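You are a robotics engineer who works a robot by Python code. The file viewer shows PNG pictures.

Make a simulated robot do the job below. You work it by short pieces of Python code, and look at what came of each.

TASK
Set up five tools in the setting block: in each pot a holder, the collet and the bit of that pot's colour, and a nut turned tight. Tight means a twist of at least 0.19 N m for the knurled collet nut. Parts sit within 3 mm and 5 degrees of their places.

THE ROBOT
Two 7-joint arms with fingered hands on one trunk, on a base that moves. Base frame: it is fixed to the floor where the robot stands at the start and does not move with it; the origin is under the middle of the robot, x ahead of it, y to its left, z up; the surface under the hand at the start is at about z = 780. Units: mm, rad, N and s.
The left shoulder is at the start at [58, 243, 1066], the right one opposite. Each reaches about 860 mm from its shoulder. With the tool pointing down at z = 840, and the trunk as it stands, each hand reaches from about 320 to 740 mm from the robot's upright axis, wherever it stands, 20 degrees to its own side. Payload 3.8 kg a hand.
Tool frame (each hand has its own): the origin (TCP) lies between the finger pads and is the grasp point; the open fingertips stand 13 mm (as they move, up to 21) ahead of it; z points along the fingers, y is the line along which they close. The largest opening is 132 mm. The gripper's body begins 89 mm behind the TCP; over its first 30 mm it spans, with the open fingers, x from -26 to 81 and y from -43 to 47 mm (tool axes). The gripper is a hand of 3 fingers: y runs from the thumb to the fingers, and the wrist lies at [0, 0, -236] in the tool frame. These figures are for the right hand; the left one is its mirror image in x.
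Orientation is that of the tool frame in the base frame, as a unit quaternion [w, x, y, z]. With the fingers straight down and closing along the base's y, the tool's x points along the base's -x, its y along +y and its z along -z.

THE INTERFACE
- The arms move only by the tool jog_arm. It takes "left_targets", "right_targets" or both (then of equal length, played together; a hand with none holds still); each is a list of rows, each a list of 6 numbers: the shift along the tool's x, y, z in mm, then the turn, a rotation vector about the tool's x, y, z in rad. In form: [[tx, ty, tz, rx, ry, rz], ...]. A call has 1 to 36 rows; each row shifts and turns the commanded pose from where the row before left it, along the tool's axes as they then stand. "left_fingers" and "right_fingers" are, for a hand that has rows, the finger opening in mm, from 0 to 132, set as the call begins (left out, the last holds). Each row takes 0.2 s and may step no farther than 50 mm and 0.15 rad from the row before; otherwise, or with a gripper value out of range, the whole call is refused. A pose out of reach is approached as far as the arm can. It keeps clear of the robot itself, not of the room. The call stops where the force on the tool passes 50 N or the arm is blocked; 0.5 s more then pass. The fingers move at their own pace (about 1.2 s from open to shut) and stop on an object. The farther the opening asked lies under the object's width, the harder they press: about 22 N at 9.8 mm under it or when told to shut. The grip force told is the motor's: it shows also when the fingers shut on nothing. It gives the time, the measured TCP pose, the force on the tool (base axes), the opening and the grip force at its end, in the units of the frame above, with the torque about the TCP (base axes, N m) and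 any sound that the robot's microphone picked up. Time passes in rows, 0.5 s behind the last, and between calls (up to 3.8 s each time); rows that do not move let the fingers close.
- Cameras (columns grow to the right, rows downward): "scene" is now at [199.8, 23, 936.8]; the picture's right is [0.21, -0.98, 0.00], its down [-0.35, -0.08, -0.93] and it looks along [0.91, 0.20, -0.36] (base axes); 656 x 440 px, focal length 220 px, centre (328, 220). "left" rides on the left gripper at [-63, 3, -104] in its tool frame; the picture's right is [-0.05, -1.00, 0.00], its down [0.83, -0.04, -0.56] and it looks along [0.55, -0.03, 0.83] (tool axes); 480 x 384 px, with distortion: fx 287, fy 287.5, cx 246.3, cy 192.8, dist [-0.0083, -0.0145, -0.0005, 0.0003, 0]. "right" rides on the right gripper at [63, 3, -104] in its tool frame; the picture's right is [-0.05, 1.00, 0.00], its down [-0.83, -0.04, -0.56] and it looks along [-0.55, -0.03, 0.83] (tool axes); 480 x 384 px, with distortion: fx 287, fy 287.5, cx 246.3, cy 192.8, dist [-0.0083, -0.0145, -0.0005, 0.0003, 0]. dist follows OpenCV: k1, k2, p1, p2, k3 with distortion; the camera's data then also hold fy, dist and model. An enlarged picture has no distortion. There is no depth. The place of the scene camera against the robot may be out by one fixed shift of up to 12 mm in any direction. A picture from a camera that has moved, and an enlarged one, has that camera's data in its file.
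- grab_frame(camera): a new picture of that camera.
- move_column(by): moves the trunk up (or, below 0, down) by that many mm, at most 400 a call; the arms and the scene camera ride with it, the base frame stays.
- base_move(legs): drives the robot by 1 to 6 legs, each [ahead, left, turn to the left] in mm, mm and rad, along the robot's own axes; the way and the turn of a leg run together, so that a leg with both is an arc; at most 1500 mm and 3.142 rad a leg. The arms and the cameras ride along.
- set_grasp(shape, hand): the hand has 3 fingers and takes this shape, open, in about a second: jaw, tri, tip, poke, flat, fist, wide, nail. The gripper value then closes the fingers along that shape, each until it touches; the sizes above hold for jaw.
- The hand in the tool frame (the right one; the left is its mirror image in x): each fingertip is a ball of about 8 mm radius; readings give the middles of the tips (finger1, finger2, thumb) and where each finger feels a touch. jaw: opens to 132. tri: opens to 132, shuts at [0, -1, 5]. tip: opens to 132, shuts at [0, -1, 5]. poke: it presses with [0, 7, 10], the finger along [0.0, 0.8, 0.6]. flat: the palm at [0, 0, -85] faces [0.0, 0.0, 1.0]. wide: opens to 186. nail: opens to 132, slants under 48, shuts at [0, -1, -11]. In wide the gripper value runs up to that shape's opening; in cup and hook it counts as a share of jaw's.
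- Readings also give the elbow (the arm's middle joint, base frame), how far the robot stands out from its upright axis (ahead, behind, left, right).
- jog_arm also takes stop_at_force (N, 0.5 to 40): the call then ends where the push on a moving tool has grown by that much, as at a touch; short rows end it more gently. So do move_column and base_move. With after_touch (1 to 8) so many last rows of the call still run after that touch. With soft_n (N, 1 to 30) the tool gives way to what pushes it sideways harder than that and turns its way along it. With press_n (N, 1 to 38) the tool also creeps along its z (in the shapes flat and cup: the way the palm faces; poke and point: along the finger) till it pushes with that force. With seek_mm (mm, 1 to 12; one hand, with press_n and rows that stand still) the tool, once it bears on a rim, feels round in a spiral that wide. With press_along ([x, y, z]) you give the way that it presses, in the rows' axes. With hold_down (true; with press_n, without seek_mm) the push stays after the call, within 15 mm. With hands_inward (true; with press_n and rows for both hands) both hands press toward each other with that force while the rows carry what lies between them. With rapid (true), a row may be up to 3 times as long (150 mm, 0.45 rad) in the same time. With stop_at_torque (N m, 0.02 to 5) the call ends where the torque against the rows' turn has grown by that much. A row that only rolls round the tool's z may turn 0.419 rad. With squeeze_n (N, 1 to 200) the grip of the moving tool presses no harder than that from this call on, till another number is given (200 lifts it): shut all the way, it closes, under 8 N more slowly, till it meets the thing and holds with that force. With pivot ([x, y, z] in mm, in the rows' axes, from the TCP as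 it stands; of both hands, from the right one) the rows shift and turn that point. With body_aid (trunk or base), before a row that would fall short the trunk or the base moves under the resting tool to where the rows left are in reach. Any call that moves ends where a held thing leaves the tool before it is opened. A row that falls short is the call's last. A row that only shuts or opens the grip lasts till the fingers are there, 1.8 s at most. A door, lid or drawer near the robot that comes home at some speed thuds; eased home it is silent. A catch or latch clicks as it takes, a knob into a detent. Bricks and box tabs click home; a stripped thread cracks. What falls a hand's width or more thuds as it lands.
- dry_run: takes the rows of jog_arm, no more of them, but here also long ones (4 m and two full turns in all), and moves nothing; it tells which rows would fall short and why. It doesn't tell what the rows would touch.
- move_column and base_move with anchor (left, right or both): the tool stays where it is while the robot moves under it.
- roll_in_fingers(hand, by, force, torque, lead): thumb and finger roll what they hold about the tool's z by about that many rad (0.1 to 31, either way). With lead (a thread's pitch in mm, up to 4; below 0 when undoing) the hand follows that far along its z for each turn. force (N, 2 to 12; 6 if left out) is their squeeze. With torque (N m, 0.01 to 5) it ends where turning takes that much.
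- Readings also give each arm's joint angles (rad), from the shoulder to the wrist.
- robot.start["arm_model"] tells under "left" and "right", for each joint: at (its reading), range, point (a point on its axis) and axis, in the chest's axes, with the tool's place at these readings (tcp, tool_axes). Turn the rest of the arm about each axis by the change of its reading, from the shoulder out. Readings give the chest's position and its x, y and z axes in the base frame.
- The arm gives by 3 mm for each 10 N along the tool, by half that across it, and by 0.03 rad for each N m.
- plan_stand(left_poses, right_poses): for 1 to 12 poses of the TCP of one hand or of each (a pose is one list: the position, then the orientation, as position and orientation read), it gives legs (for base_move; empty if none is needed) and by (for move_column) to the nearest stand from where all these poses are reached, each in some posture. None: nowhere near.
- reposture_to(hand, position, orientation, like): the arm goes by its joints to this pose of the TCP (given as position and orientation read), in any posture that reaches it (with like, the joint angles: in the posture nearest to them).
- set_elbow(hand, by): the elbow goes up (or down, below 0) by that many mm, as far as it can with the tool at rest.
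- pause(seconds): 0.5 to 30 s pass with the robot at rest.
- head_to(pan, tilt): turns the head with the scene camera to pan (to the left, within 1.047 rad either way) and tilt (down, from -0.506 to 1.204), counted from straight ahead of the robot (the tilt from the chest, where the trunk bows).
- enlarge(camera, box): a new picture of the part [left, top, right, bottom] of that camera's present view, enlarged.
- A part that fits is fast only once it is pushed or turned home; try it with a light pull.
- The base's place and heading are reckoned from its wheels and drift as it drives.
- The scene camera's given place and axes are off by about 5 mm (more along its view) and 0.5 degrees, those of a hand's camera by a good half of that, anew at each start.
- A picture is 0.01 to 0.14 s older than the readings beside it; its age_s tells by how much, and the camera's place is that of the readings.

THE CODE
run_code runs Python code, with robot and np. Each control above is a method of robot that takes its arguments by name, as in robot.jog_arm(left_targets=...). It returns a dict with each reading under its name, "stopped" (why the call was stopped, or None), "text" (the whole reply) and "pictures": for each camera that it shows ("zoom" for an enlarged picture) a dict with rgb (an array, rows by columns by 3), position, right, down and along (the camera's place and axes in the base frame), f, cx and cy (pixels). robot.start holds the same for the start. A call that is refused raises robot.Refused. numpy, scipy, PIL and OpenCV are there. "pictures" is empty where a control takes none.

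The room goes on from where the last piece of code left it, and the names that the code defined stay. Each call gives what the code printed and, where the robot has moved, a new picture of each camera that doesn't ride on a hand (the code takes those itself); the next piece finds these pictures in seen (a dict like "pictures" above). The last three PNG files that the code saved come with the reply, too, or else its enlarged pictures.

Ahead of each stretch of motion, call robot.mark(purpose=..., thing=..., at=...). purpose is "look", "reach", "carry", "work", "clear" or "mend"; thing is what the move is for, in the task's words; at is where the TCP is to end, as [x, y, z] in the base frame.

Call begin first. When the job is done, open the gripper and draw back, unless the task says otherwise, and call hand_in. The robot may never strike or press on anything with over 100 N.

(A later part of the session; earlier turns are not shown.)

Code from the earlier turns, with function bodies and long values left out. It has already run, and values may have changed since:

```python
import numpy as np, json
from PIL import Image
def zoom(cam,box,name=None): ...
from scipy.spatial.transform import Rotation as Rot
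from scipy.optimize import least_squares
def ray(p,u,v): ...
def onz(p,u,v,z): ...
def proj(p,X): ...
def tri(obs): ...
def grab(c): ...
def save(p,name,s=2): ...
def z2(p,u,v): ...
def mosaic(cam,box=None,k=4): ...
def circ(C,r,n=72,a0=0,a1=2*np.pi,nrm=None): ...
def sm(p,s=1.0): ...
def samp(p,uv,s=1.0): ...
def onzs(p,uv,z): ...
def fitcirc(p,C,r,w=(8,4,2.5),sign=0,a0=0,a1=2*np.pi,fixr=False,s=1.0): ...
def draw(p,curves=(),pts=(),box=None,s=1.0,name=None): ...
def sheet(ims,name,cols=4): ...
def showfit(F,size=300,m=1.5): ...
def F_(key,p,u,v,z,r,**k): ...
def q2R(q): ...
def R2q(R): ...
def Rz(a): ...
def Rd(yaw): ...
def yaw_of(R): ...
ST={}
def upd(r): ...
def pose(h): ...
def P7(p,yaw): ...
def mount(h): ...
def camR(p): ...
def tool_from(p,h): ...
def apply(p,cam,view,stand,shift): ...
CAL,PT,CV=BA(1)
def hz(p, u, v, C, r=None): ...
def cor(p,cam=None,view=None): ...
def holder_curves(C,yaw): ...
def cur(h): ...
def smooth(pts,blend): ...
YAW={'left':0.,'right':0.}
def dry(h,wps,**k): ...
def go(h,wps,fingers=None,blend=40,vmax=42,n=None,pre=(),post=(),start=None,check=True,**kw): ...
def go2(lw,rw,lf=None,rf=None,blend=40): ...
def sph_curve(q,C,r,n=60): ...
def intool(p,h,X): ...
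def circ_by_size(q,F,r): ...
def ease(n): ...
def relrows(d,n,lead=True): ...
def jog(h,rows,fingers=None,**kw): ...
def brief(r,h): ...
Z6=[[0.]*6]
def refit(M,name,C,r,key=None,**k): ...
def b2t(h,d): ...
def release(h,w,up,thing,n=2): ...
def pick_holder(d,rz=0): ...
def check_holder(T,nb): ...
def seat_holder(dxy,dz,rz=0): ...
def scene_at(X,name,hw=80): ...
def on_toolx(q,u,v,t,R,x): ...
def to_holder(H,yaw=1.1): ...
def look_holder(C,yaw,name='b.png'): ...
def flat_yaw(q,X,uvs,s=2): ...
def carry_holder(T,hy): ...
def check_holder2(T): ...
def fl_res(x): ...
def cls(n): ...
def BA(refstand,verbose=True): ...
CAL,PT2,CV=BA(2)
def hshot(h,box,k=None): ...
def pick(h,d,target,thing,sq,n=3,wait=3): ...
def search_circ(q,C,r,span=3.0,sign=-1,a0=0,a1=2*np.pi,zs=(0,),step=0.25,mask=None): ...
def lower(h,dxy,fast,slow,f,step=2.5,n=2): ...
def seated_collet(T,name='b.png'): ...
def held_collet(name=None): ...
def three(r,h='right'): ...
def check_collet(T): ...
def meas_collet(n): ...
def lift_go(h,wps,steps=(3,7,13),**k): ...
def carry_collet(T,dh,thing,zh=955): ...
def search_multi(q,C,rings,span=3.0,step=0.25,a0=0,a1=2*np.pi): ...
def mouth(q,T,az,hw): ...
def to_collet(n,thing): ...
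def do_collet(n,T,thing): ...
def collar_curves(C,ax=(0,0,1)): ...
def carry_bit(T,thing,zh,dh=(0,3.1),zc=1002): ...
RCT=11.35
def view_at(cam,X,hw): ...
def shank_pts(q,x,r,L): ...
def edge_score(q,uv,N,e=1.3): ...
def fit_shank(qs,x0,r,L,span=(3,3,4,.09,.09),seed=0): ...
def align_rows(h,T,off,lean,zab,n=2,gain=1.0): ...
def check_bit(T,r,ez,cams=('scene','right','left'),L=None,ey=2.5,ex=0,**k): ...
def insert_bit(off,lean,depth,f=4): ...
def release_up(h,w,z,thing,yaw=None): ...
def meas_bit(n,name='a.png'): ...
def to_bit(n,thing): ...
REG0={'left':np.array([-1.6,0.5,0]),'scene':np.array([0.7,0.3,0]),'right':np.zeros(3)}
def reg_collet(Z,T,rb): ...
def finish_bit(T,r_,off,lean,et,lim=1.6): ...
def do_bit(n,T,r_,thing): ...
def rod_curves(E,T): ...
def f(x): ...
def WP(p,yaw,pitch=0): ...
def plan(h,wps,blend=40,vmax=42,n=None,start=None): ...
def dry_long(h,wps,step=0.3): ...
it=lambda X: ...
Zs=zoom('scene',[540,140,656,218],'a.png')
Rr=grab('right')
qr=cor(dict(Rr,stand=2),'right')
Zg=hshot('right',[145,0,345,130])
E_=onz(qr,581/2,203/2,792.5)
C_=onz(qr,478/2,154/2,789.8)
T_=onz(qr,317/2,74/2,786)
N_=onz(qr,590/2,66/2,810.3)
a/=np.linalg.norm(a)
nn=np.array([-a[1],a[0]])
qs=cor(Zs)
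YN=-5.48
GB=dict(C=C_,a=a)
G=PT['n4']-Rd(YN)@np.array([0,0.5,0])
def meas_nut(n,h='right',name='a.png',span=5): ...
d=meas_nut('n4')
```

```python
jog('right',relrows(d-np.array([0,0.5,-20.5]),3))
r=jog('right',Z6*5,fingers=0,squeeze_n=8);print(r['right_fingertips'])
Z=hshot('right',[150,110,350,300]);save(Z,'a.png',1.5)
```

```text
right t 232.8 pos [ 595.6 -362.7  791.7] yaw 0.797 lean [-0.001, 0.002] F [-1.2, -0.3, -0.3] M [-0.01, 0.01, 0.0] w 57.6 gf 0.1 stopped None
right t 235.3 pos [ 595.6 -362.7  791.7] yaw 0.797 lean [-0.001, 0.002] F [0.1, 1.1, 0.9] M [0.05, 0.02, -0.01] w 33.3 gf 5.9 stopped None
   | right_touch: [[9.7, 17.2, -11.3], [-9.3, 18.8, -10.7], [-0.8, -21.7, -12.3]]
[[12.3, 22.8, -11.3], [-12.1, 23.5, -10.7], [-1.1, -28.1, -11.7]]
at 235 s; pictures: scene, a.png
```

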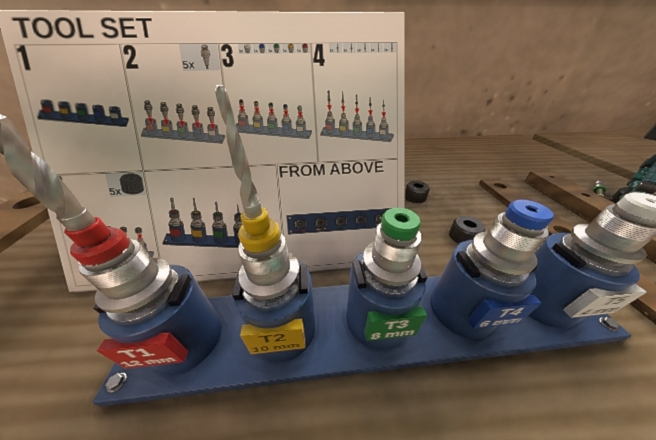

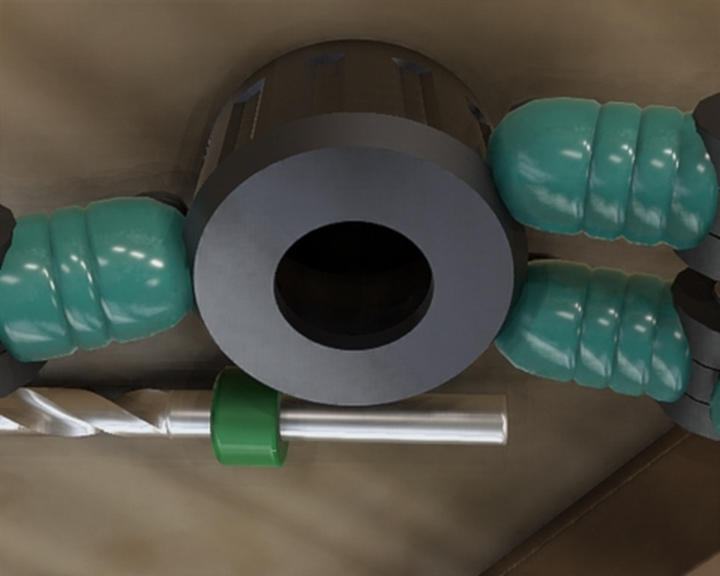

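```python
p0,_=cur('right');robot.mark(purpose='mend',thing='nut beside the green bit',at=[527,-375,791.5])
R=pose('right')[1];v=lambda d:np.r_[R.T@np.array(d,float),0,0,0].tolist()
dd=np.array([527,-375,0])-[p0[0],p0[1],0]
r=jog('right',[v([0,0,3]),v(dd*.08+[0,0,4])]+[v(dd*w) for w in(.22,.28,.26,.13)]+[v(dd*.03+[0,0,-2])])
assert r['stopped'] is None
r=jog('right',[[0,0,2,0,0,0]]*5,stop_at_force=3)
p0,_=cur('right');PT['n4']=np.array([p0[0],p0[1],810.3])
YB=2.374-2*np.pi;G=GB['C']+np.r_[GB['a'],0]*1
robot.mark(purpose='mend',thing='green bit',at=[G[0],G[1],777])
jog('right',Z6+relrows([0,0,-36],2),fingers=56)
d=meas_nut('n4',name='c.png');t,R=cur('right');PT['n4'][:2]=(t+R@d)[:2];print(PT['n4'])
go('right',[[G[0]-25,G[1]-6,845,YB-.3],[G[0],G[1],825,YB],[G[0],G[1],803,YB]],fingers=25,blend=[30,10])
Zg=hshot('right',[170,60,370,260]);save(Zg,'a.png',2);qg=cor(Zg);t,R=tool_from(Zg,'right');print(ST['right_fingertips'])
```

```text
right t 237.2 pos [ 526.7 -376.1  795.2] yaw 0.797 lean [-0.001, 0.002] F [-0.5, 0.0, -1.9] M [-0.02, 0.03, -0.01] w 32.7 gf 8.0 stopped None
   | right_touch: [[9.3, 17.0, -10.4], [-8.2, 18.7, -11.3], [-2.1, -22.4, -11.9]]
right t 238.6 pos [ 528.  -376.5  789.1] yaw 0.797 lean [-0.001, 0.002] F [-0.6, -0.1, -1.7] M [-0.01, -0.02, 0.0] w 33.1 gf 8.1 stopped stopped in row 5 (right hand): the force on the tool changed by as much as was asked; the commanded pose now lies on the row's line, as far along as the tool got
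   | right_touch: [[8.4, 17.1, -8.9], [-9.4, 18.3, -10.8], [-0.9, -22.5, -11.8]]
   | stopped in row 5 (right hand): the force on the tool changed by as much as was asked; the commanded pose now lies on the row's line, as far along as the tool got
right t 240.5 pos [ 526.8 -376.3  825.6] yaw 0.797 lean [0.0, 0.0] F [-0.4, -0.3, 0.6] M [0.01, 0.0, -0.02] w 55.8 gf 0.0 stopped None
nut [ 528.32 -375.39  810.3 ] [0.44 0.7  0.  ] r 9.50 score 0.97 in tool [-0.1  -1.   14.71] [ 0.55 -0.98 13.47]
[ 527.72 -376.38  810.3 ]
right t 243.8 pos [ 636.3 -344.   803.9] yaw 2.377 lean [-0.004, 0.001] F [-1.1, -0.2, -0.1] M [-0.02, 0.0, -0.04] w 24.7 gf 0.1 stopped None
[[11.7, 20.0, -11.0], [-11.4, 20.7, -11.1], [-0.1, -20.5, -11.8]]
at 244 s; pictures: scene, c.png, a.png
```

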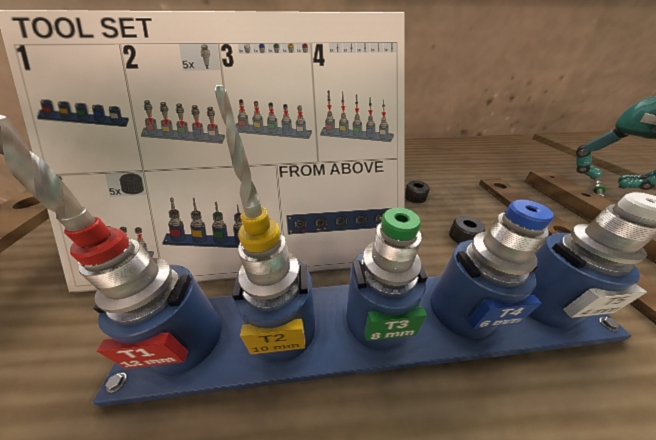

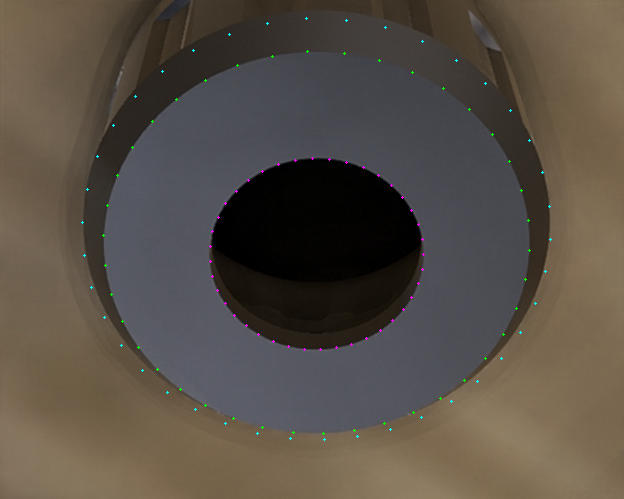

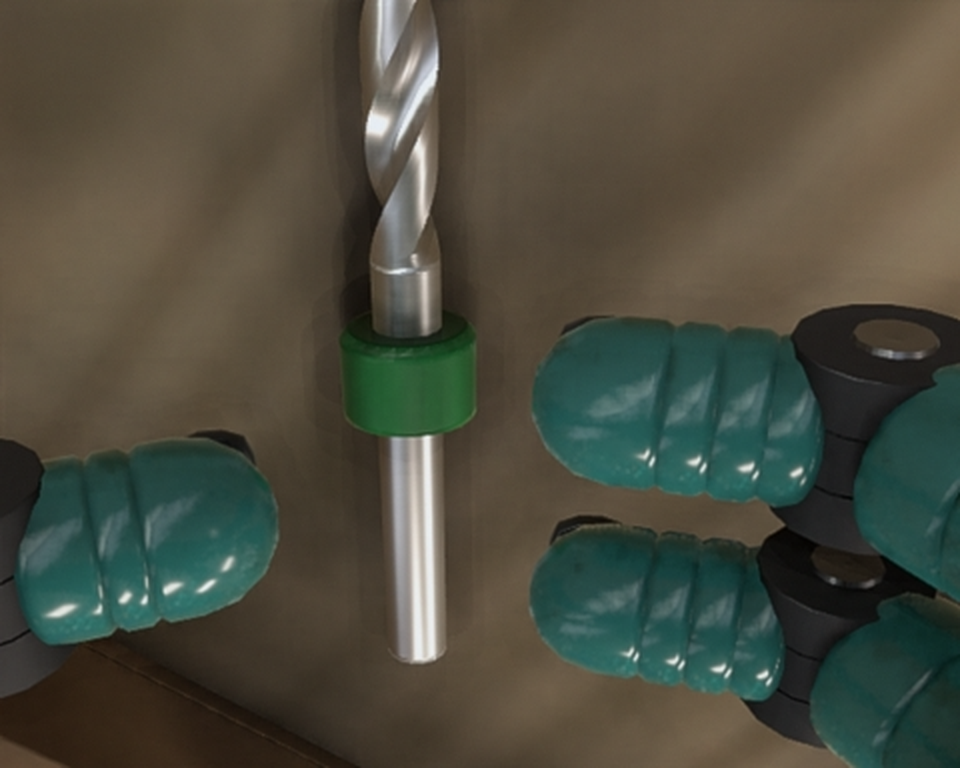

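```python
it=lambda X:R.T@(np.array(X)-t)
c=it(onz(qg,408/2,373/2,789.2));e=it(onz(qg,416/2,655/2,792));u=it(onz(qg,399/2,10/2,787));print(c,e,u,np.arctan2(u[1]-e[1],u[0]-e[0]))
rz=np.arctan2(u[1]-e[1],u[0]-e[0])
rows=[[c[0]-0,c[1]-1.2,3,0,0,rz]]+[[0,0,4.5,0,0,0]]*4+[[0,0,2,0,0,0]]*5
r=jog('right',rows,stop_at_force=3)
Zg=hshot('right',[170,100,370,300]);save(Zg,'a.png',2)
```

```text
[ 1.64  0.73 14.72] [-40.65   0.06  12.07] [41.45  1.5  16.78] 0.017568494592329547
right t 246.2 pos [ 638.7 -345.8  778.1] yaw 2.358 lean [-0.004, 0.002] F [-1.3, 0.0, 1.1] M [0.02, 0.01, -0.01] w 24.9 gf 0.0 stopped stopped in row 10 (right hand): the force on the tool changed by as much as was asked; the commanded pose now lies on the row's line, as far along as the tool got
   | right_touch: [-, -, [0.0, -22.2, -3.2]]
   | stopped in row 10 (right hand): the force on the tool changed by as much as was asked; the commanded pose now lies on the row's line, as far along as the tool got
at 246 s; pictures: scene, a.png
```

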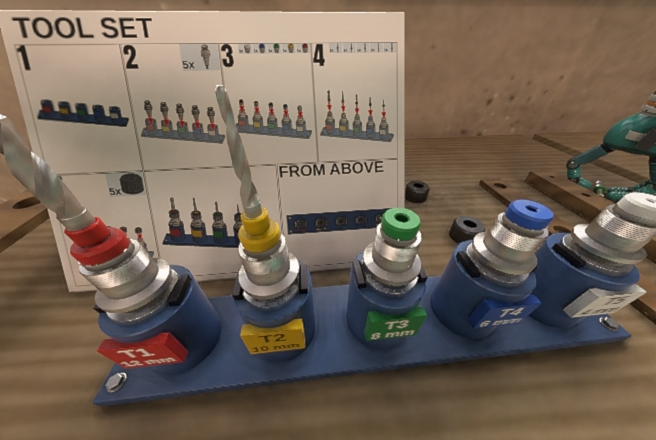

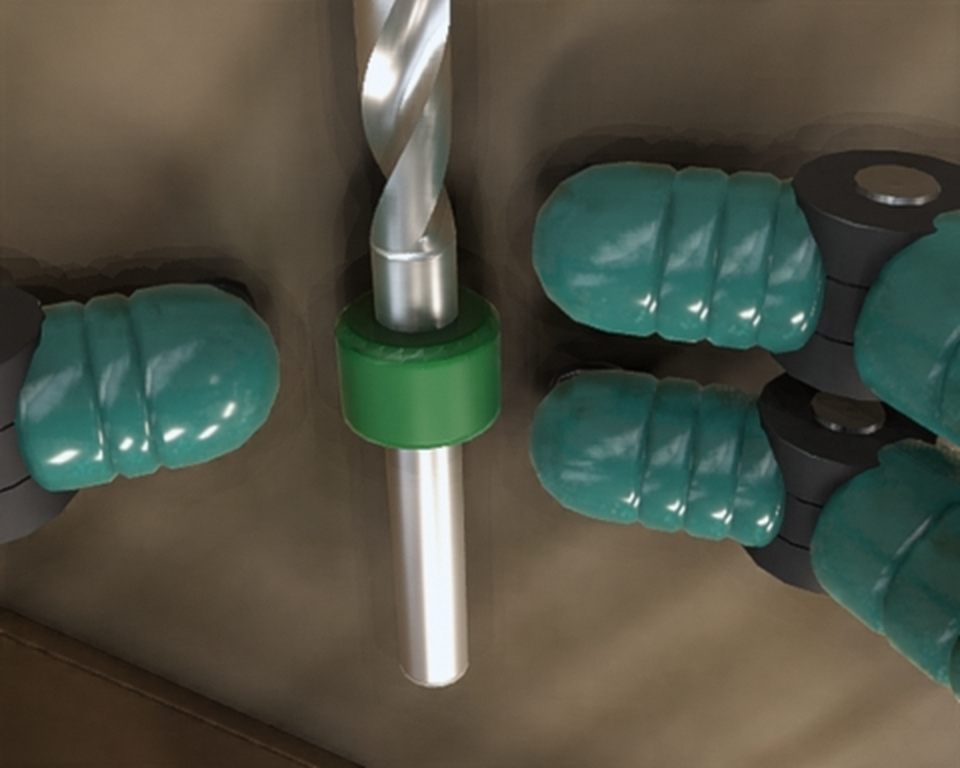

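```python
r=jog('right',Z6*7,fingers=0,squeeze_n=5,press_n=3);print(r['right_fingertips'])
BOX=[170,40,370,300]
Za=hshot('right',BOX)
assert three(r)
r=jog('right',[[0,0,-2,0,0,0],[0,0,-3,0,0,0],[0,0,-3,0,0,0]]);print(r['right_fingertips'])
Zb=hshot('right',BOX)
r=upd(robot.pause(seconds=2.5));brief(r,'right');print(r['right_fingertips'])
Zc=hshot('right',BOX)
def green_c(Z):
    im=Z['rgb'].astype(float);m=(im[...,1]>im[...,0]*1.5)&(im[...,1]>im[...,2]*1.35)&(im[...,1]>25);ys,xs=np.nonzero(m);return xs.mean(),ys.mean(),m.sum()
print([green_c(Z) for Z in(Za,Zb,Zc)])
sheet([draw(Z,box=[120,0,360,384],s=2) for Z in(Za,Zb,Zc)],'a.png',3)
```

```text
right t 248.6 pos [ 639.1 -345.6  776.6] yaw 2.358 lean [-0.004, 0.002] F [1.6, 0.2, 2.6] M [-0.01, 0.08, 0.0] w 8.2 gf 4.6 stopped None
   | right_touch: [[10.5, 6.4, -7.9], [-10.1, 7.4, -7.9], [0.2, -7.6, -10.9]]
[[12.2, 9.6, -10.8], [-12.5, 10.8, -11.3], [-0.4, -14.4, -11.7]]
right t 249.5 pos [ 637.8 -346.4  784.5] yaw 2.358 lean [-0.004, 0.002] F [-0.4, 0.1, -0.7] M [-0.03, 0.0, -0.01] w 8.1 gf 4.9 stopped None
   | right_touch: [[9.2, 4.7, -10.7], [-8.9, 6.0, -9.9], [0.0, -6.8, -11.9]]
[[12.0, 10.4, -11.7], [-12.5, 10.8, -11.3], [-0.4, -14.4, -11.7]]
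right t 252.0 pos [ 637.9 -346.3  784.2] yaw 2.358 lean [-0.006, 0.002] F [0.1, 0.6, -0.7] M [-0.03, 0.02, 0.03] w 7.9 gf 5.2 stopped None
   | right_touch: [[9.6, 5.6, -11.3], [-9.1, 6.0, -10.7], [0.6, -8.5, -11.4]]
[[12.2, 9.9, -11.0], [-12.5, 10.8, -11.3], [-0.4, -14.4, -11.7]]
[(np.float64(213.0092555331992), np.float64(237.42937625754527), np.int64(2485)), (np.float64(213.6097461097461), np.float64(236.6019656019656), np.int64(2442)), (np.float64(214.1440195280716), np.float64(237.70789259560618), np.int64(2458))]
at 252 s; pictures: scene, a.png
```

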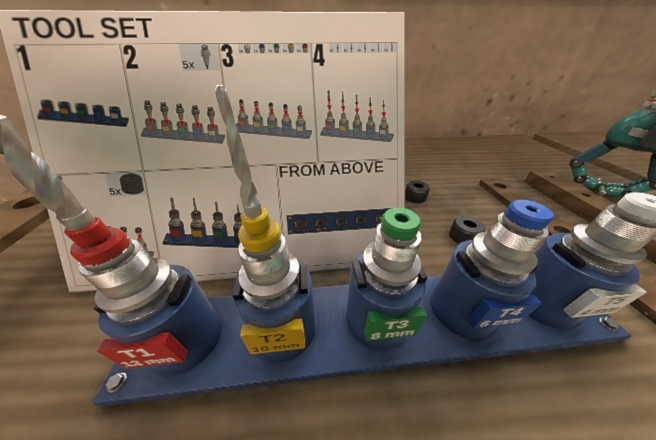

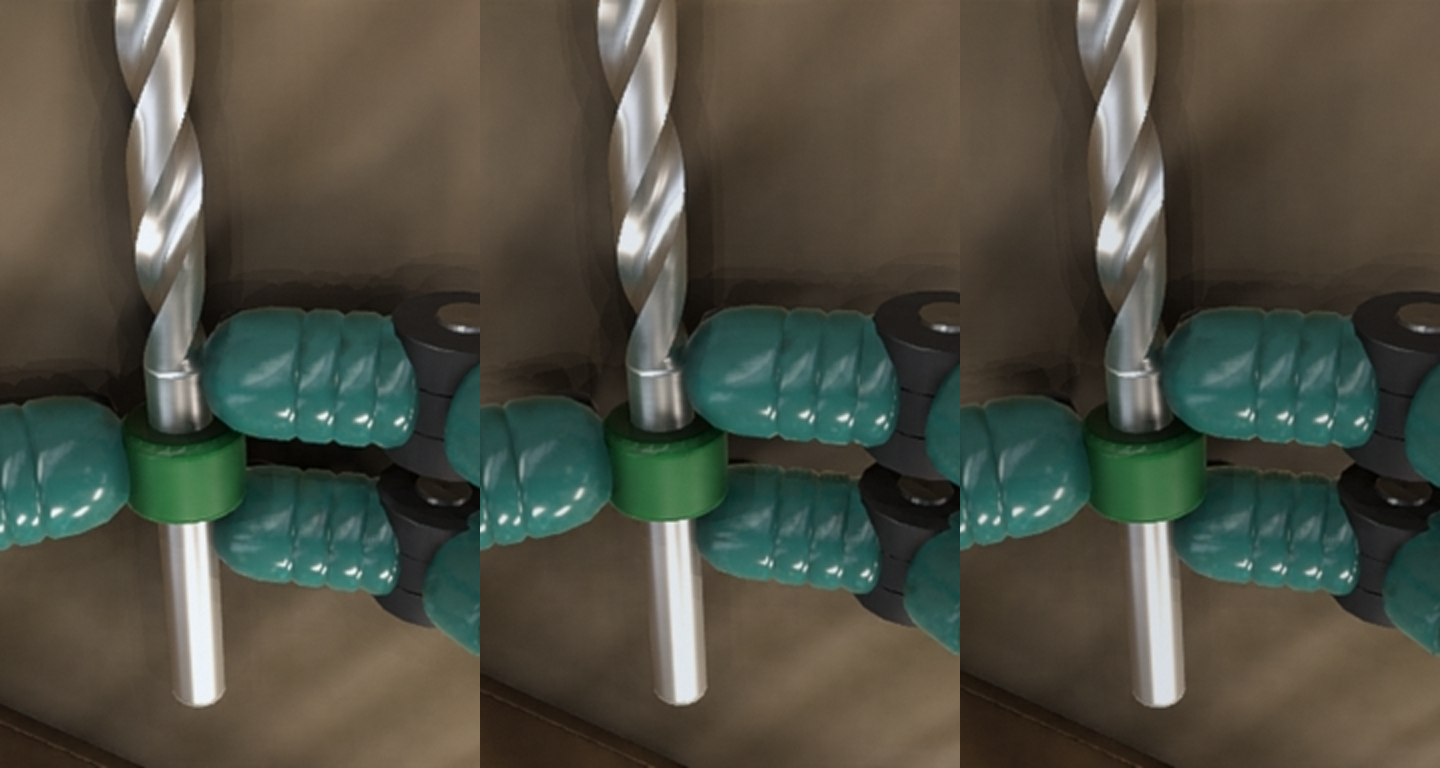

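```python
YE=-0.80;PE=np.pi/2+0.04
Re=Rd(YE)@Rot.from_rotvec([0,PE,0]).as_matrix()
Gh=PT['C3']+[0,0,12]-Re@np.array([-40.5,0.3,-13]);print(Gh)
p0,_=cur('right');YAW['right']=2.358-2*np.pi
X=dry_long('right',[WP([p0[0]-3,p0[1]+3,850],YAW['right']),WP([560,-150,890],-2.2),WP([470,-20,1000],-1.2,.9),WP([410,90,1005],YE,PE),WP([Gh[0],Gh[1],1000],YE,PE),WP([Gh[0],Gh[1],950],YE,PE)])
robot.mark(purpose='carry',thing='green bit',at=[Gh[0],Gh[1],955])
r=lift_go('right',lambda p:[WP([p[0]-3,p[1]+3,850],YAW['right']+.1),WP([575,-165,870],-2.3)],steps=(4,7),blend=35,vmax=16)
Zd=hshot('right',BOX);print(green_c(Zd),r['right_fingertips'])
sheet([draw(Z,box=[120,0,360,384],s=2) for Z in(Zc,Zd)],'a.png',3)
```

```text
[359.71 151.66 983.96]
every row is in reach
right fingertips at the last pose, as now bent (base frame): [[375.0, 150.0, 960.0], [375.0, 151.0, 936.0], [358.0, 132.0, 948.0]]
right t 256.2 pos [ 575.9 -165.4  869.9] yaw -2.303 lean [-0.0, -0.004] F [-0.5, 0.9, 0.3] M [0.04, -0.02, 0.0] w 7.9 gf 5.3 stopped None
   | right_touch: [[8.6, 5.2, -11.5], [-10.0, 5.2, -10.7], [0.0, -7.4, -12.5]]
(np.float64(212.03130894002263), np.float64(234.84156921916258), np.int64(2651)) [[12.2, 9.9, -11.0], [-12.5, 10.8, -11.3], [-0.4, -14.4, -11.7]]
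at 256 s; pictures: scene, a.png
```

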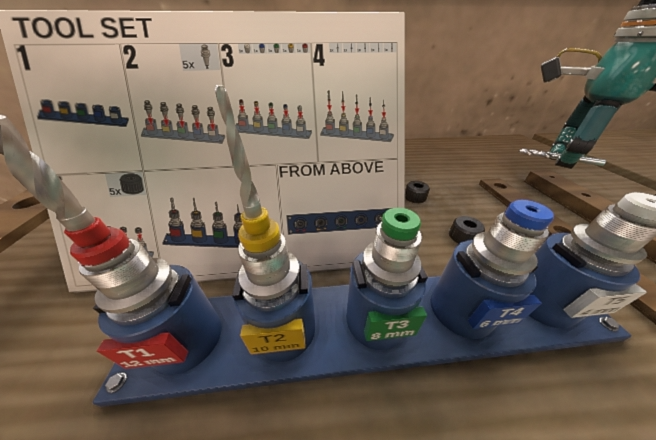

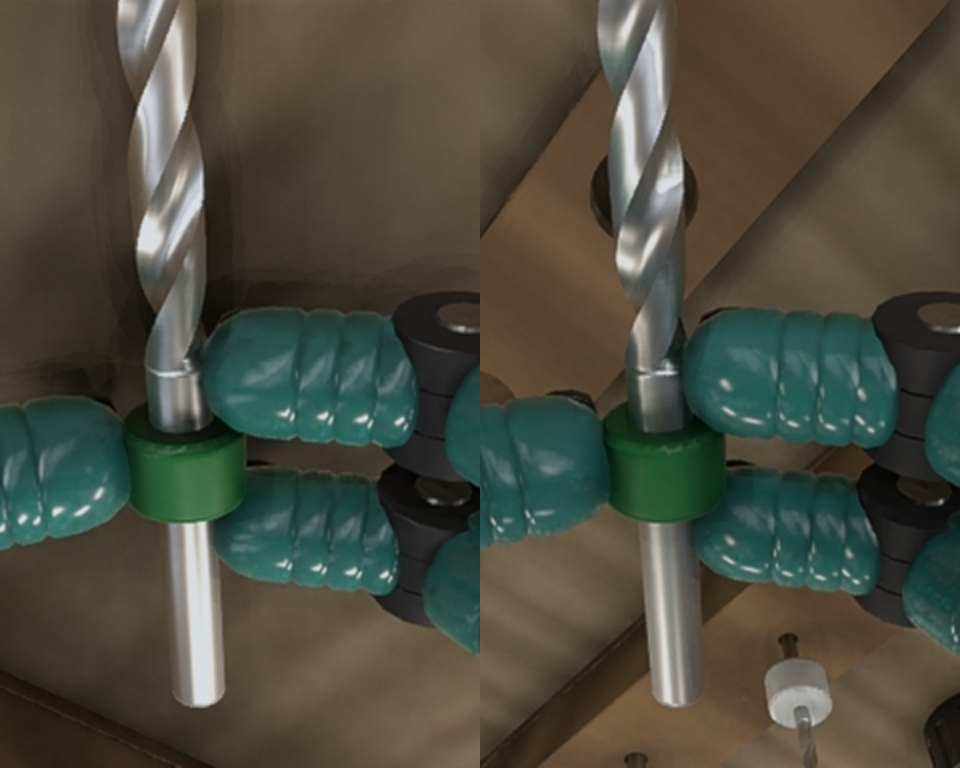

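```python
PE=np.pi/2+0.06
Re=Rd(YE)@Rot.from_rotvec([0,PE,0]).as_matrix()
Gh=PT['C3']+[0,0,12]-Re@np.array([-40.5,0.0,-14]);print(Gh)
r=go('right',[WP([480,-30,985],-1.3,.85),WP([415,85,1000],YE,PE),WP([Gh[0],Gh[1],998],YE,PE),WP(Gh,YE,PE)],blend=[60,30,10],vmax=18)
print(ST['right_elbow'],ST['right_joint angles'],r['right_fingertips'])
save(grab('right'),'b.png',1.6)
Zs=scene_at(PT['C3']+[0,0,50],'c.png',130)
```

```text
[359.8  151.99 984.24]
right t 261.8 pos [358.5 150.6 982.7] yaw -0.798 lean [-0.697, 0.714] F [0.6, 0.6, -0.6] M [-0.01, 0.01, 0.05] w 8.0 gf 4.9 stopped None
   | right_touch: [[10.4, 5.5, -11.1], [-8.6, 6.7, -10.7], [-0.4, -8.3, -12.0]]
[293.1, -205.4, 925.7] [0.44, 0.634, -0.25, 1.744, -0.817, 1.587, -2.913] [[12.2, 9.9, -11.0], [-12.5, 10.8, -11.3], [-0.4, -14.4, -11.7]]
at 262 s; pictures: scene, b.png, c.png
```

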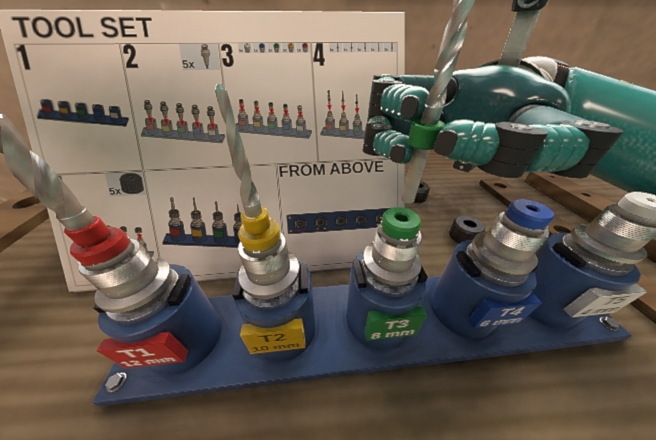

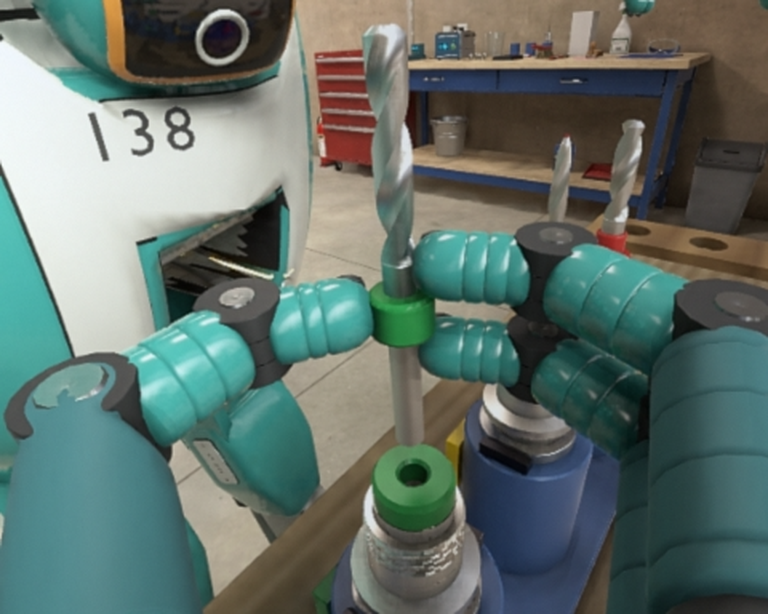

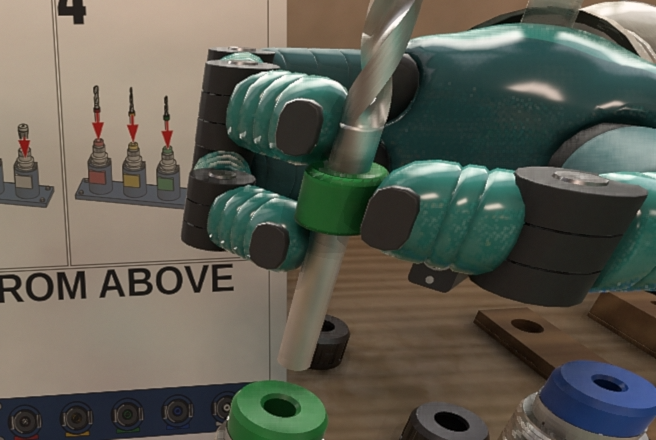

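```python
AM=robot.start['arm_model']
def fk(h,j,chest=None):
    m=AM[h];cp,cA=chest or (np.array(ST['chest position']),np.array(ST['chest axes']).T)
    R=np.eye(3);t=np.zeros(3);pts=[]
    for i in range(7):
        p=np.array(m['point'][i]);pts.append(R@p+t)
        Q=Rot.from_rotvec(np.array(m['axis'][i])/np.linalg.norm(m['axis'][i])*(j[i]-m['at'][i])).as_matrix()
        t=t+R@(p-Q@p);R=R@Q
    A=np.array(m['tool_axes']).T
    return cp+cA@(R@np.array(m['tcp'])+t),cA@R@A,np.array([cp+cA@p for p in pts])
j0=np.array(ST['right_joint angles']);p,Rm,P=fk('right',j0);print(p,pose('right')[0],np.abs(Rm-pose('right')[1]).max());print(P)
def ik(h,pos,R,j0,elbow_z=None,chest=None):
    lo,hi=np.array(AM[h]['range']).T
    def f(j):
        p,Rm,P=fk(h,j,chest);o=np.r_[p-pos,300*Rot.from_matrix(Rm@R.T).as_rotvec(),(j-j0)*.3]
        return o if elbow_z is None else np.r_[o,(P[3][2]-elbow_z)*.05]
    so=least_squares(f,np.clip(j0,lo+1e-3,hi-1e-3),bounds=(lo,hi));return so.x,np.linalg.norm(so.fun[:6]),fk(h,so.x,chest)[2]
def seg_clear(a,b,X):
    u=np.clip((X-a)@(b-a)/((b-a)@(b-a)),0,1);return np.linalg.norm(a+u*(b-a)-X)
def obst(T): return circ(PT[T],12.5,16)
for ye in(-0.8,-1.05):
  for z in(983,960):
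    Re=Rd(ye)@Rot.from_rotvec([0,PE,0]).as_matrix();pos=PT['C3']*[1,1,0]+[0,0,z]-(Re@np.array([0,0,-11.5]))*[1,1,0]
    for ez in(900,950,1000,1100,1200):
        j,e,P=ik('right',pos,Re,j0,ez);print(ye,z,ez,j.round(2),'err %.1f'%e,P[3].round(0),'T5 %.0f'%min(seg_clear(P[3],P[5],X) for X in obst('C5')))
Zs=zoom('scene',[480,40,656,240],'a.png')
```

```text
[357.61 150.79 982.49] [358.5 150.6 982.7] 0.00026727600867404444
[[ 101.93  -10.56 1171.34]
 [ 130.72  -73.24 1171.63]
 [ 172.16 -117.68 1096.4 ]
 [ 292.61 -203.9   923.48]
 [ 377.45 -151.42  922.95]
 [ 522.54  -18.    968.88]
 [ 484.16   21.28  972.  ]]
-0.8 983 900 [ 0.42  0.49 -0.11  1.74 -0.93  1.7  -2.81] err 0.0 [ 277. -171.  900.] T5 36
-0.8 983 950 [ 0.48  0.74 -0.37  1.74 -0.72  1.5  -3.  ] err 0.0 [ 309. -224.  947.] T5 67
-0.8 983 1000 [ 0.48  0.74 -0.37  1.74 -0.72  1.5  -3.  ] err 0.2 [ 309. -224.  947.] T5 67
-0.8 983 1100 [ 0.48  0.75 -0.37  1.74 -0.71  1.5  -3.  ] err 0.5 [ 309. -224.  947.] T5 67
-0.8 983 1200 [ 0.48  0.75 -0.38  1.74 -0.71  1.5  -3.  ] err 0.9 [ 310. -224.  948.] T5 68
-0.8 960 900 [ 0.41  0.5  -0.15  1.68 -0.93  1.71 -2.89] err 0.0 [ 274. -175.  900.] T5 36
-0.8 960 950 [ 0.44  0.66 -0.32  1.69 -0.8   1.58 -3.  ] err 0.1 [ 295. -208.  927.] T5 52
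-0.8 960 1000 [ 0.44  0.66 -0.32  1.69 -0.8   1.58 -3.  ] err 0.2 [ 295. -208.  927.] T5 52
-0.8 960 1100 [ 0.45  0.66 -0.32  1.69 -0.8   1.57 -3.  ] err 0.6 [ 295. -209.  928.] T5 53
-0.8 960 1200 [ 0.45  0.66 -0.32  1.69 -0.8   1.57 -3.  ] err 0.9 [ 295. -209.  928.] T5 53
-1.05 983 900 [ 0.26  0.57 -0.09  1.91 -0.95  1.43 -2.83] err 0.0 [ 238. -213.  900.] T5 47
-1.05 983 950 [ 0.31  0.8  -0.3   1.91 -0.75  1.24 -3.  ] err 0.0 [ 266. -259.  944.] T5 63
-1.05 983 1000 [ 0.31  0.8  -0.3   1.91 -0.75  1.24 -3.  ] err 0.2 [ 267. -260.  944.] T5 64
-1.05 983 1100 [ 0.31  0.8  -0.3   1.92 -0.75  1.24 -3.  ] err 0.6 [ 267. -260.  945.] T5 64
-1.05 983 1200 [ 0.31  0.8  -0.3   1.92 -0.75  1.24 -3.  ] err 1.0 [ 267. -261.  946.] T5 64
-1.05 960 900 [ 0.25  0.57 -0.13  1.86 -0.95  1.43 -2.91] err 0.0 [ 234. -216.  900.] T5 43
-1.05 960 950 [ 0.28  0.7  -0.25  1.86 -0.84  1.32 -3.  ] err 0.1 [ 251. -243.  924.] T5 51
-1.05 960 1000 [ 0.28  0.71 -0.25  1.86 -0.84  1.32 -3.  ] err 0.3 [ 251. -243.  924.] T5 51
-1.05 960 1100 [ 0.28  0.71 -0.26  1.86 -0.83  1.32 -3.  ] err 0.7 [ 252. -244.  924.] T5 51
-1.05 960 1200 [ 0.28  0.71 -0.26  1.86 -0.83  1.32 -3.  ] err 1.1 [ 252. -244.  925.] T5 51
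at 262 s; pictures: a.png
```

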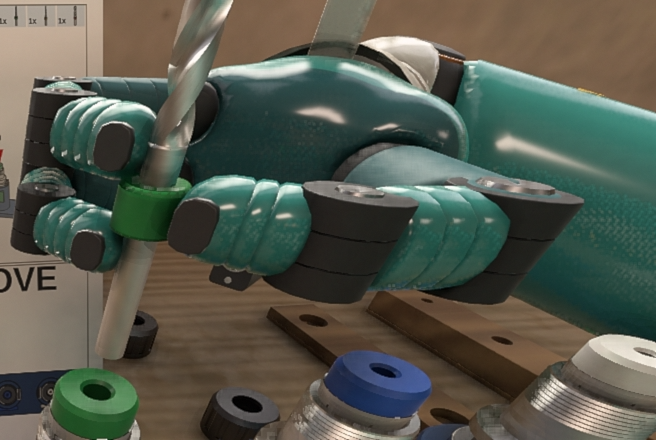

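```python
def check_bit2(T,r,et,cams=('scene','right'),L=18,hw=None,**k):
    t,R=cur('right');B0=t+R@np.array(et);mid=(B0+[0,0,24]+PT[T]-[0,0,8])/2
    qs=[reg_collet(view_at(c,mid,{'scene':56,'right':60,'left':42}[c]),T,r) for c in cams]
    x,s,n,e=fit_shank(qs,[*B0,0,0],r,L,**k)
    print('reg',[(q['reg'][0][:2].round(1).tolist(),round(float(q['reg'][1]),2)) for q in qs])
    print('end - hole',x[:3]-PT[T],'lean',x[3:].round(3).tolist(),'score %.2f'%s,n,'err %.2f'%e,'end in tool',R.T@(x[:3]-t))
    ims=[draw(q,[shank_pts(q,x,r,L)[0],circ(PT[T],RCT,40),circ(PT[T],r+1.25,24)],s=1.4) for q in qs]
    H=max(i.shape[0] for i in ims);Image.fromarray(np.hstack([np.pad(i,((0,H-i.shape[0]),(0,0),(0,0))) for i in ims])).save('fit.png')
    return x[:3]-PT[T],x[3:],R.T@(x[:3]-t)
off,lean,et=check_bit2('C3',4,[-40.5,0,-14],L=24,span=(4,4,3,.1,.1))
def arm_clear():
    P=fk('right',np.array(ST['right_joint angles']))[2]
    O=np.vstack([circ(PT[T],12.5,16) for T in('C4','C5')]+[circ(PT[T],16,16) for T in('P4','P5')]+[circ(PT[T]+[0,0,20],23,16) for T in('T4','T5')])
    print('forearm axis to T4/T5: %.0f'%min(seg_clear(P[4],P[5],X) for X in O),'elbow',P[3].round(0),'j7',ST['right_joint angles'][6])
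arm_clear()
```

```text
reg [([1.2, -0.4], 0.96), ([2.6, 3.5], 0.36)]
end - hole [ 0.09 -0.31 13.68] lean [-0.047, 0.006] score 0.64 [59, 17] err 0.24 end in tool [-36.88   1.49 -14.33]
forearm axis to T4/T5: 58 elbow [ 293. -204.  923.] j7 -2.913
at 262 s; pictures: fit.png
```

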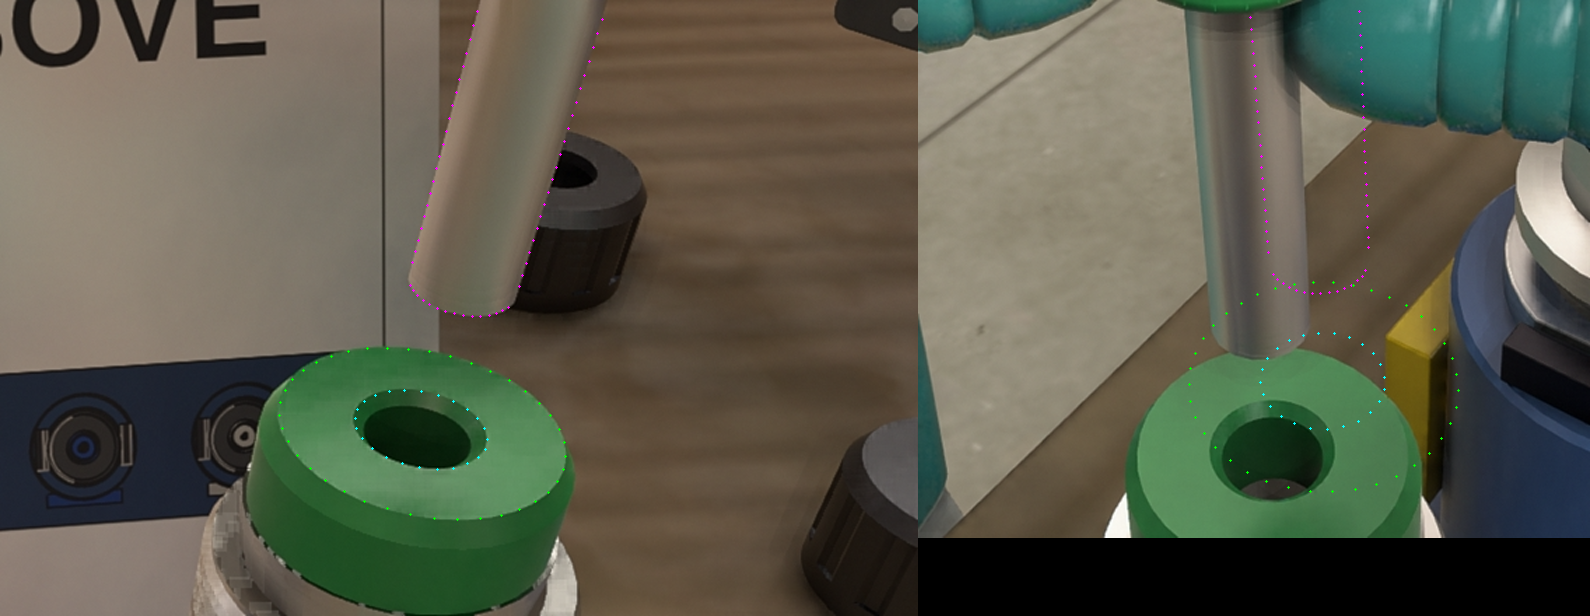

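View /workdir/runs/start0/fit.png

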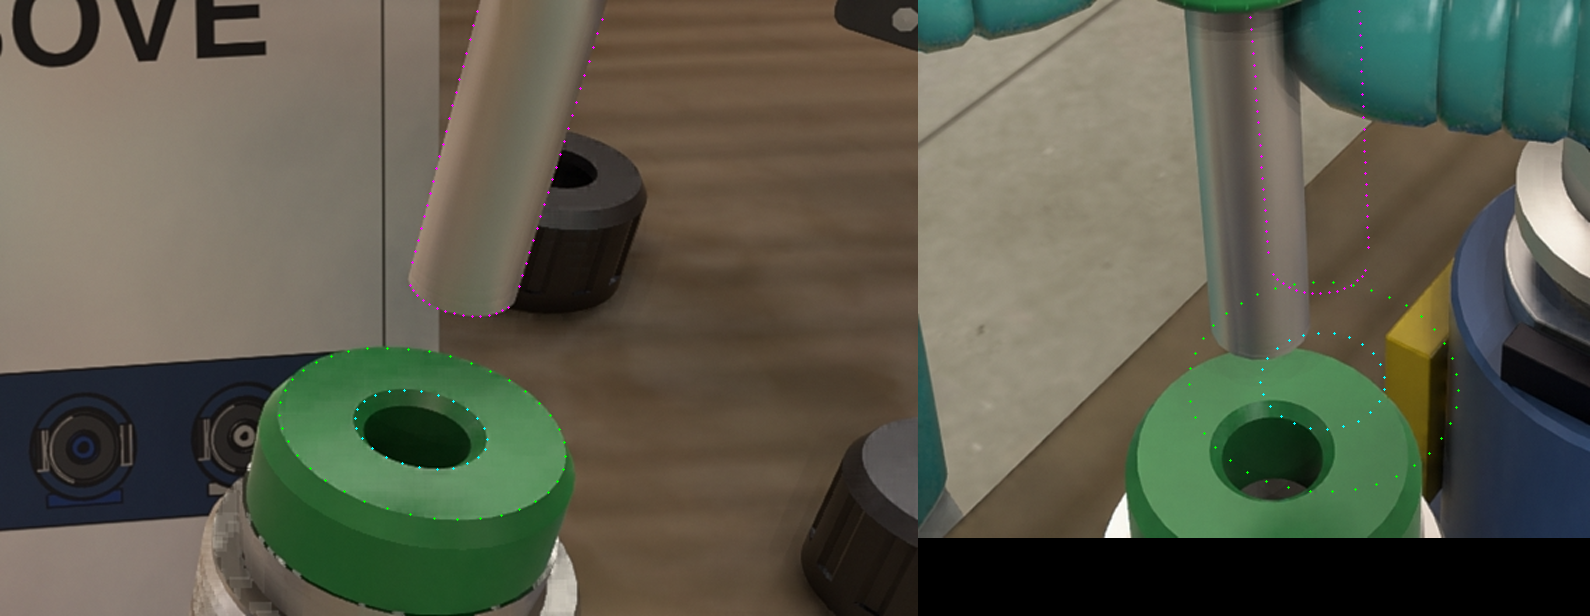

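```python
import inspect
print(REG0)
print(pose('right'))
```

```text
{'left': array([-1.6,  0.5,  0. ]), 'scene': array([0.7, 0.3, 0. ]), 'right': array([0., 0., 0.])}
(array([358.5, 150.6, 982.7]), array([[ 0.04,  0.72, -0.7 ],
       [-0.04,  0.7 ,  0.71],
       [ 1.  ,  0.  ,  0.06]]))
at 262 s; pictures: none, as the robot has not moved
```

```python
REG0['right']=np.array([3.,-4.5,0])
t,R=cur('right');print(t,R)
Zr=view_at('right',PT['C3']+[0,0,8],75);q=cor(Zr)
C1,s=search_multi(q,PT['C3'],[(RCT,0,0),(4+1.25,0,0)],span=9,step=.3);print(C1-PT['C3'],s)
draw(q,[circ(C1,RCT,40),circ(C1,5.25,24)],s=1.8,name='a.png')
Zs=scene_at(PT['C3']+[0,0,20],'b.png',56)
Image.fromarray(grab('right')['rgb']).resize((960,768)).save('c.png')
```

```text
[358.3  151.02 982.3 ] [[ 0.04  0.72 -0.7 ]
 [-0.04  0.7   0.71]
 [ 1.    0.    0.06]]
[ 4.2 -4.8  0. ] 0.7824029
at 262 s; pictures: a.png, b.png, c.png
```

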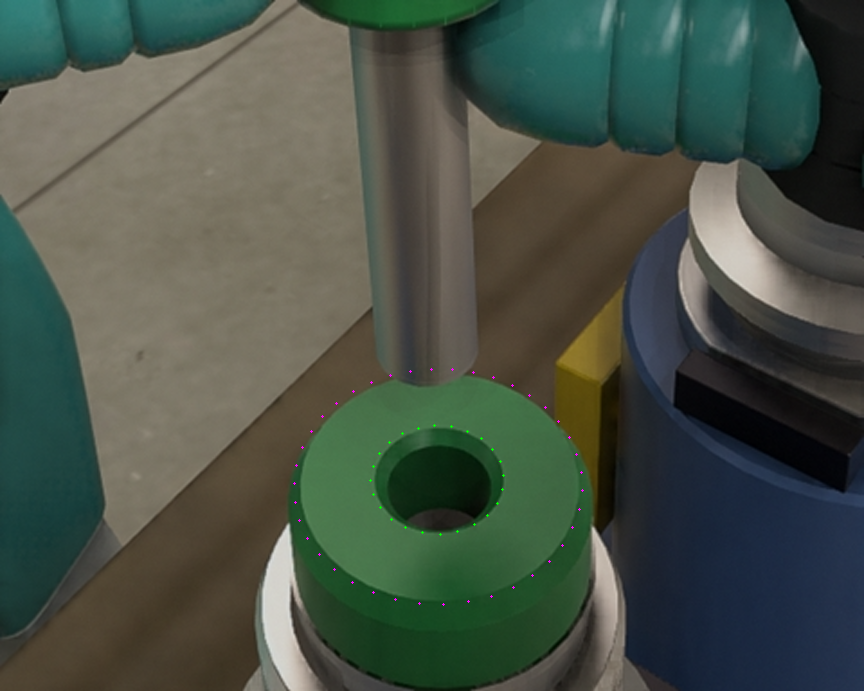

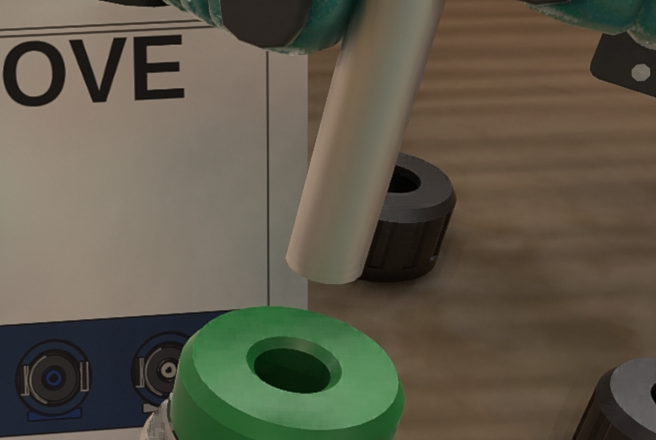

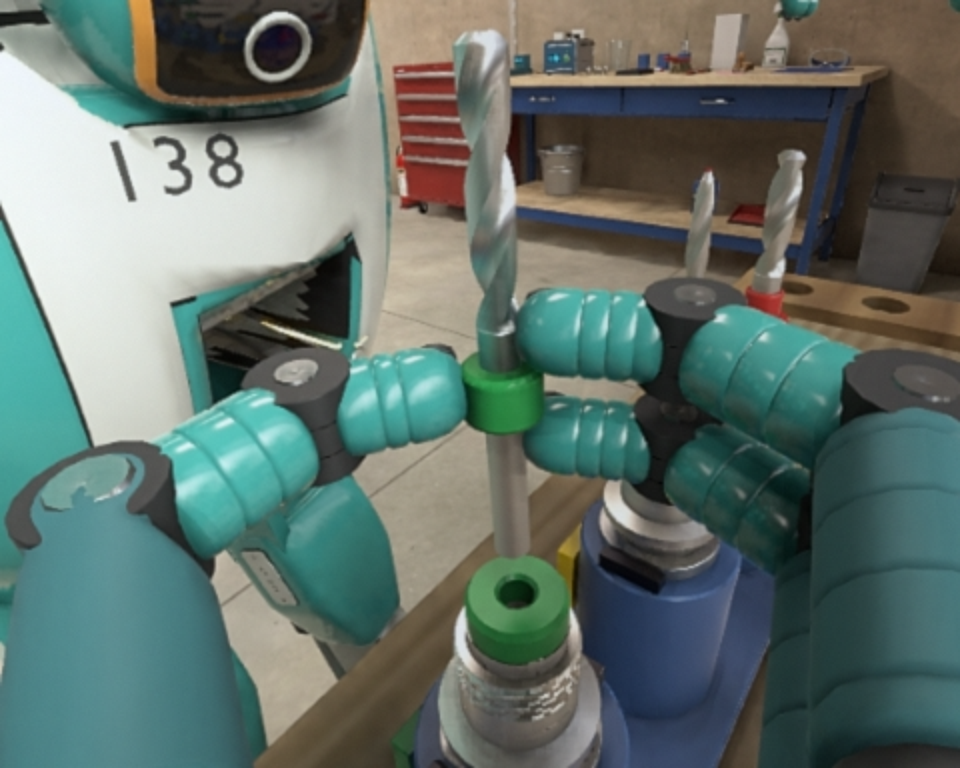

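```python
REG0['right']=np.array([4.2,-4.8,0])
def check_bit3(T,r,B0,cams=('scene','right'),L=18,**k):
    t,R=cur('right');B0=np.array(B0,float);mid=(B0+[0,0,16]+PT[T]-[0,0,14])/2
    qs=[reg_collet(view_at(c,mid,{'scene':64,'right':75,'left':42}[c]),T,r) for c in cams]
    x,s,n,e=fit_shank(qs,[*B0,0,0],r,L,**k)
    print('reg',[(q['reg'][0][:2].round(1).tolist(),round(float(q['reg'][1]),2)) for q in qs])
    print('end - hole',x[:3]-PT[T],'lean',x[3:].round(3).tolist(),'score %.2f'%s,n,'err %.2f'%e,'end in tool',R.T@(x[:3]-t))
    ims=[draw(q,[shank_pts(q,x,r,L)[0],circ(PT[T],RCT,40),circ(PT[T],r+1.25,24)],s=1.4) for q in qs]
    H=max(i.shape[0] for i in ims);Image.fromarray(np.hstack([np.pad(i,((0,H-i.shape[0]),(0,0),(0,0))) for i in ims])).save('fit.png')
    return x[:3]-PT[T],x[3:],R.T@(x[:3]-t)
off,lean,et=check_bit3('C3',4,PT['C3']+[0,0,12],L=22,span=(4,4,5,.12,.12))
```

```text
reg [([1.2, -0.4], 0.97), ([3.9, -4.7], 0.78)]
end - hole [-0.18 -0.2  13.78] lean [-0.033, 0.001] score 0.90 [58, 39] err 0.26 end in tool [-36.8    1.37 -14.07]
at 262 s; pictures: fit.png
```

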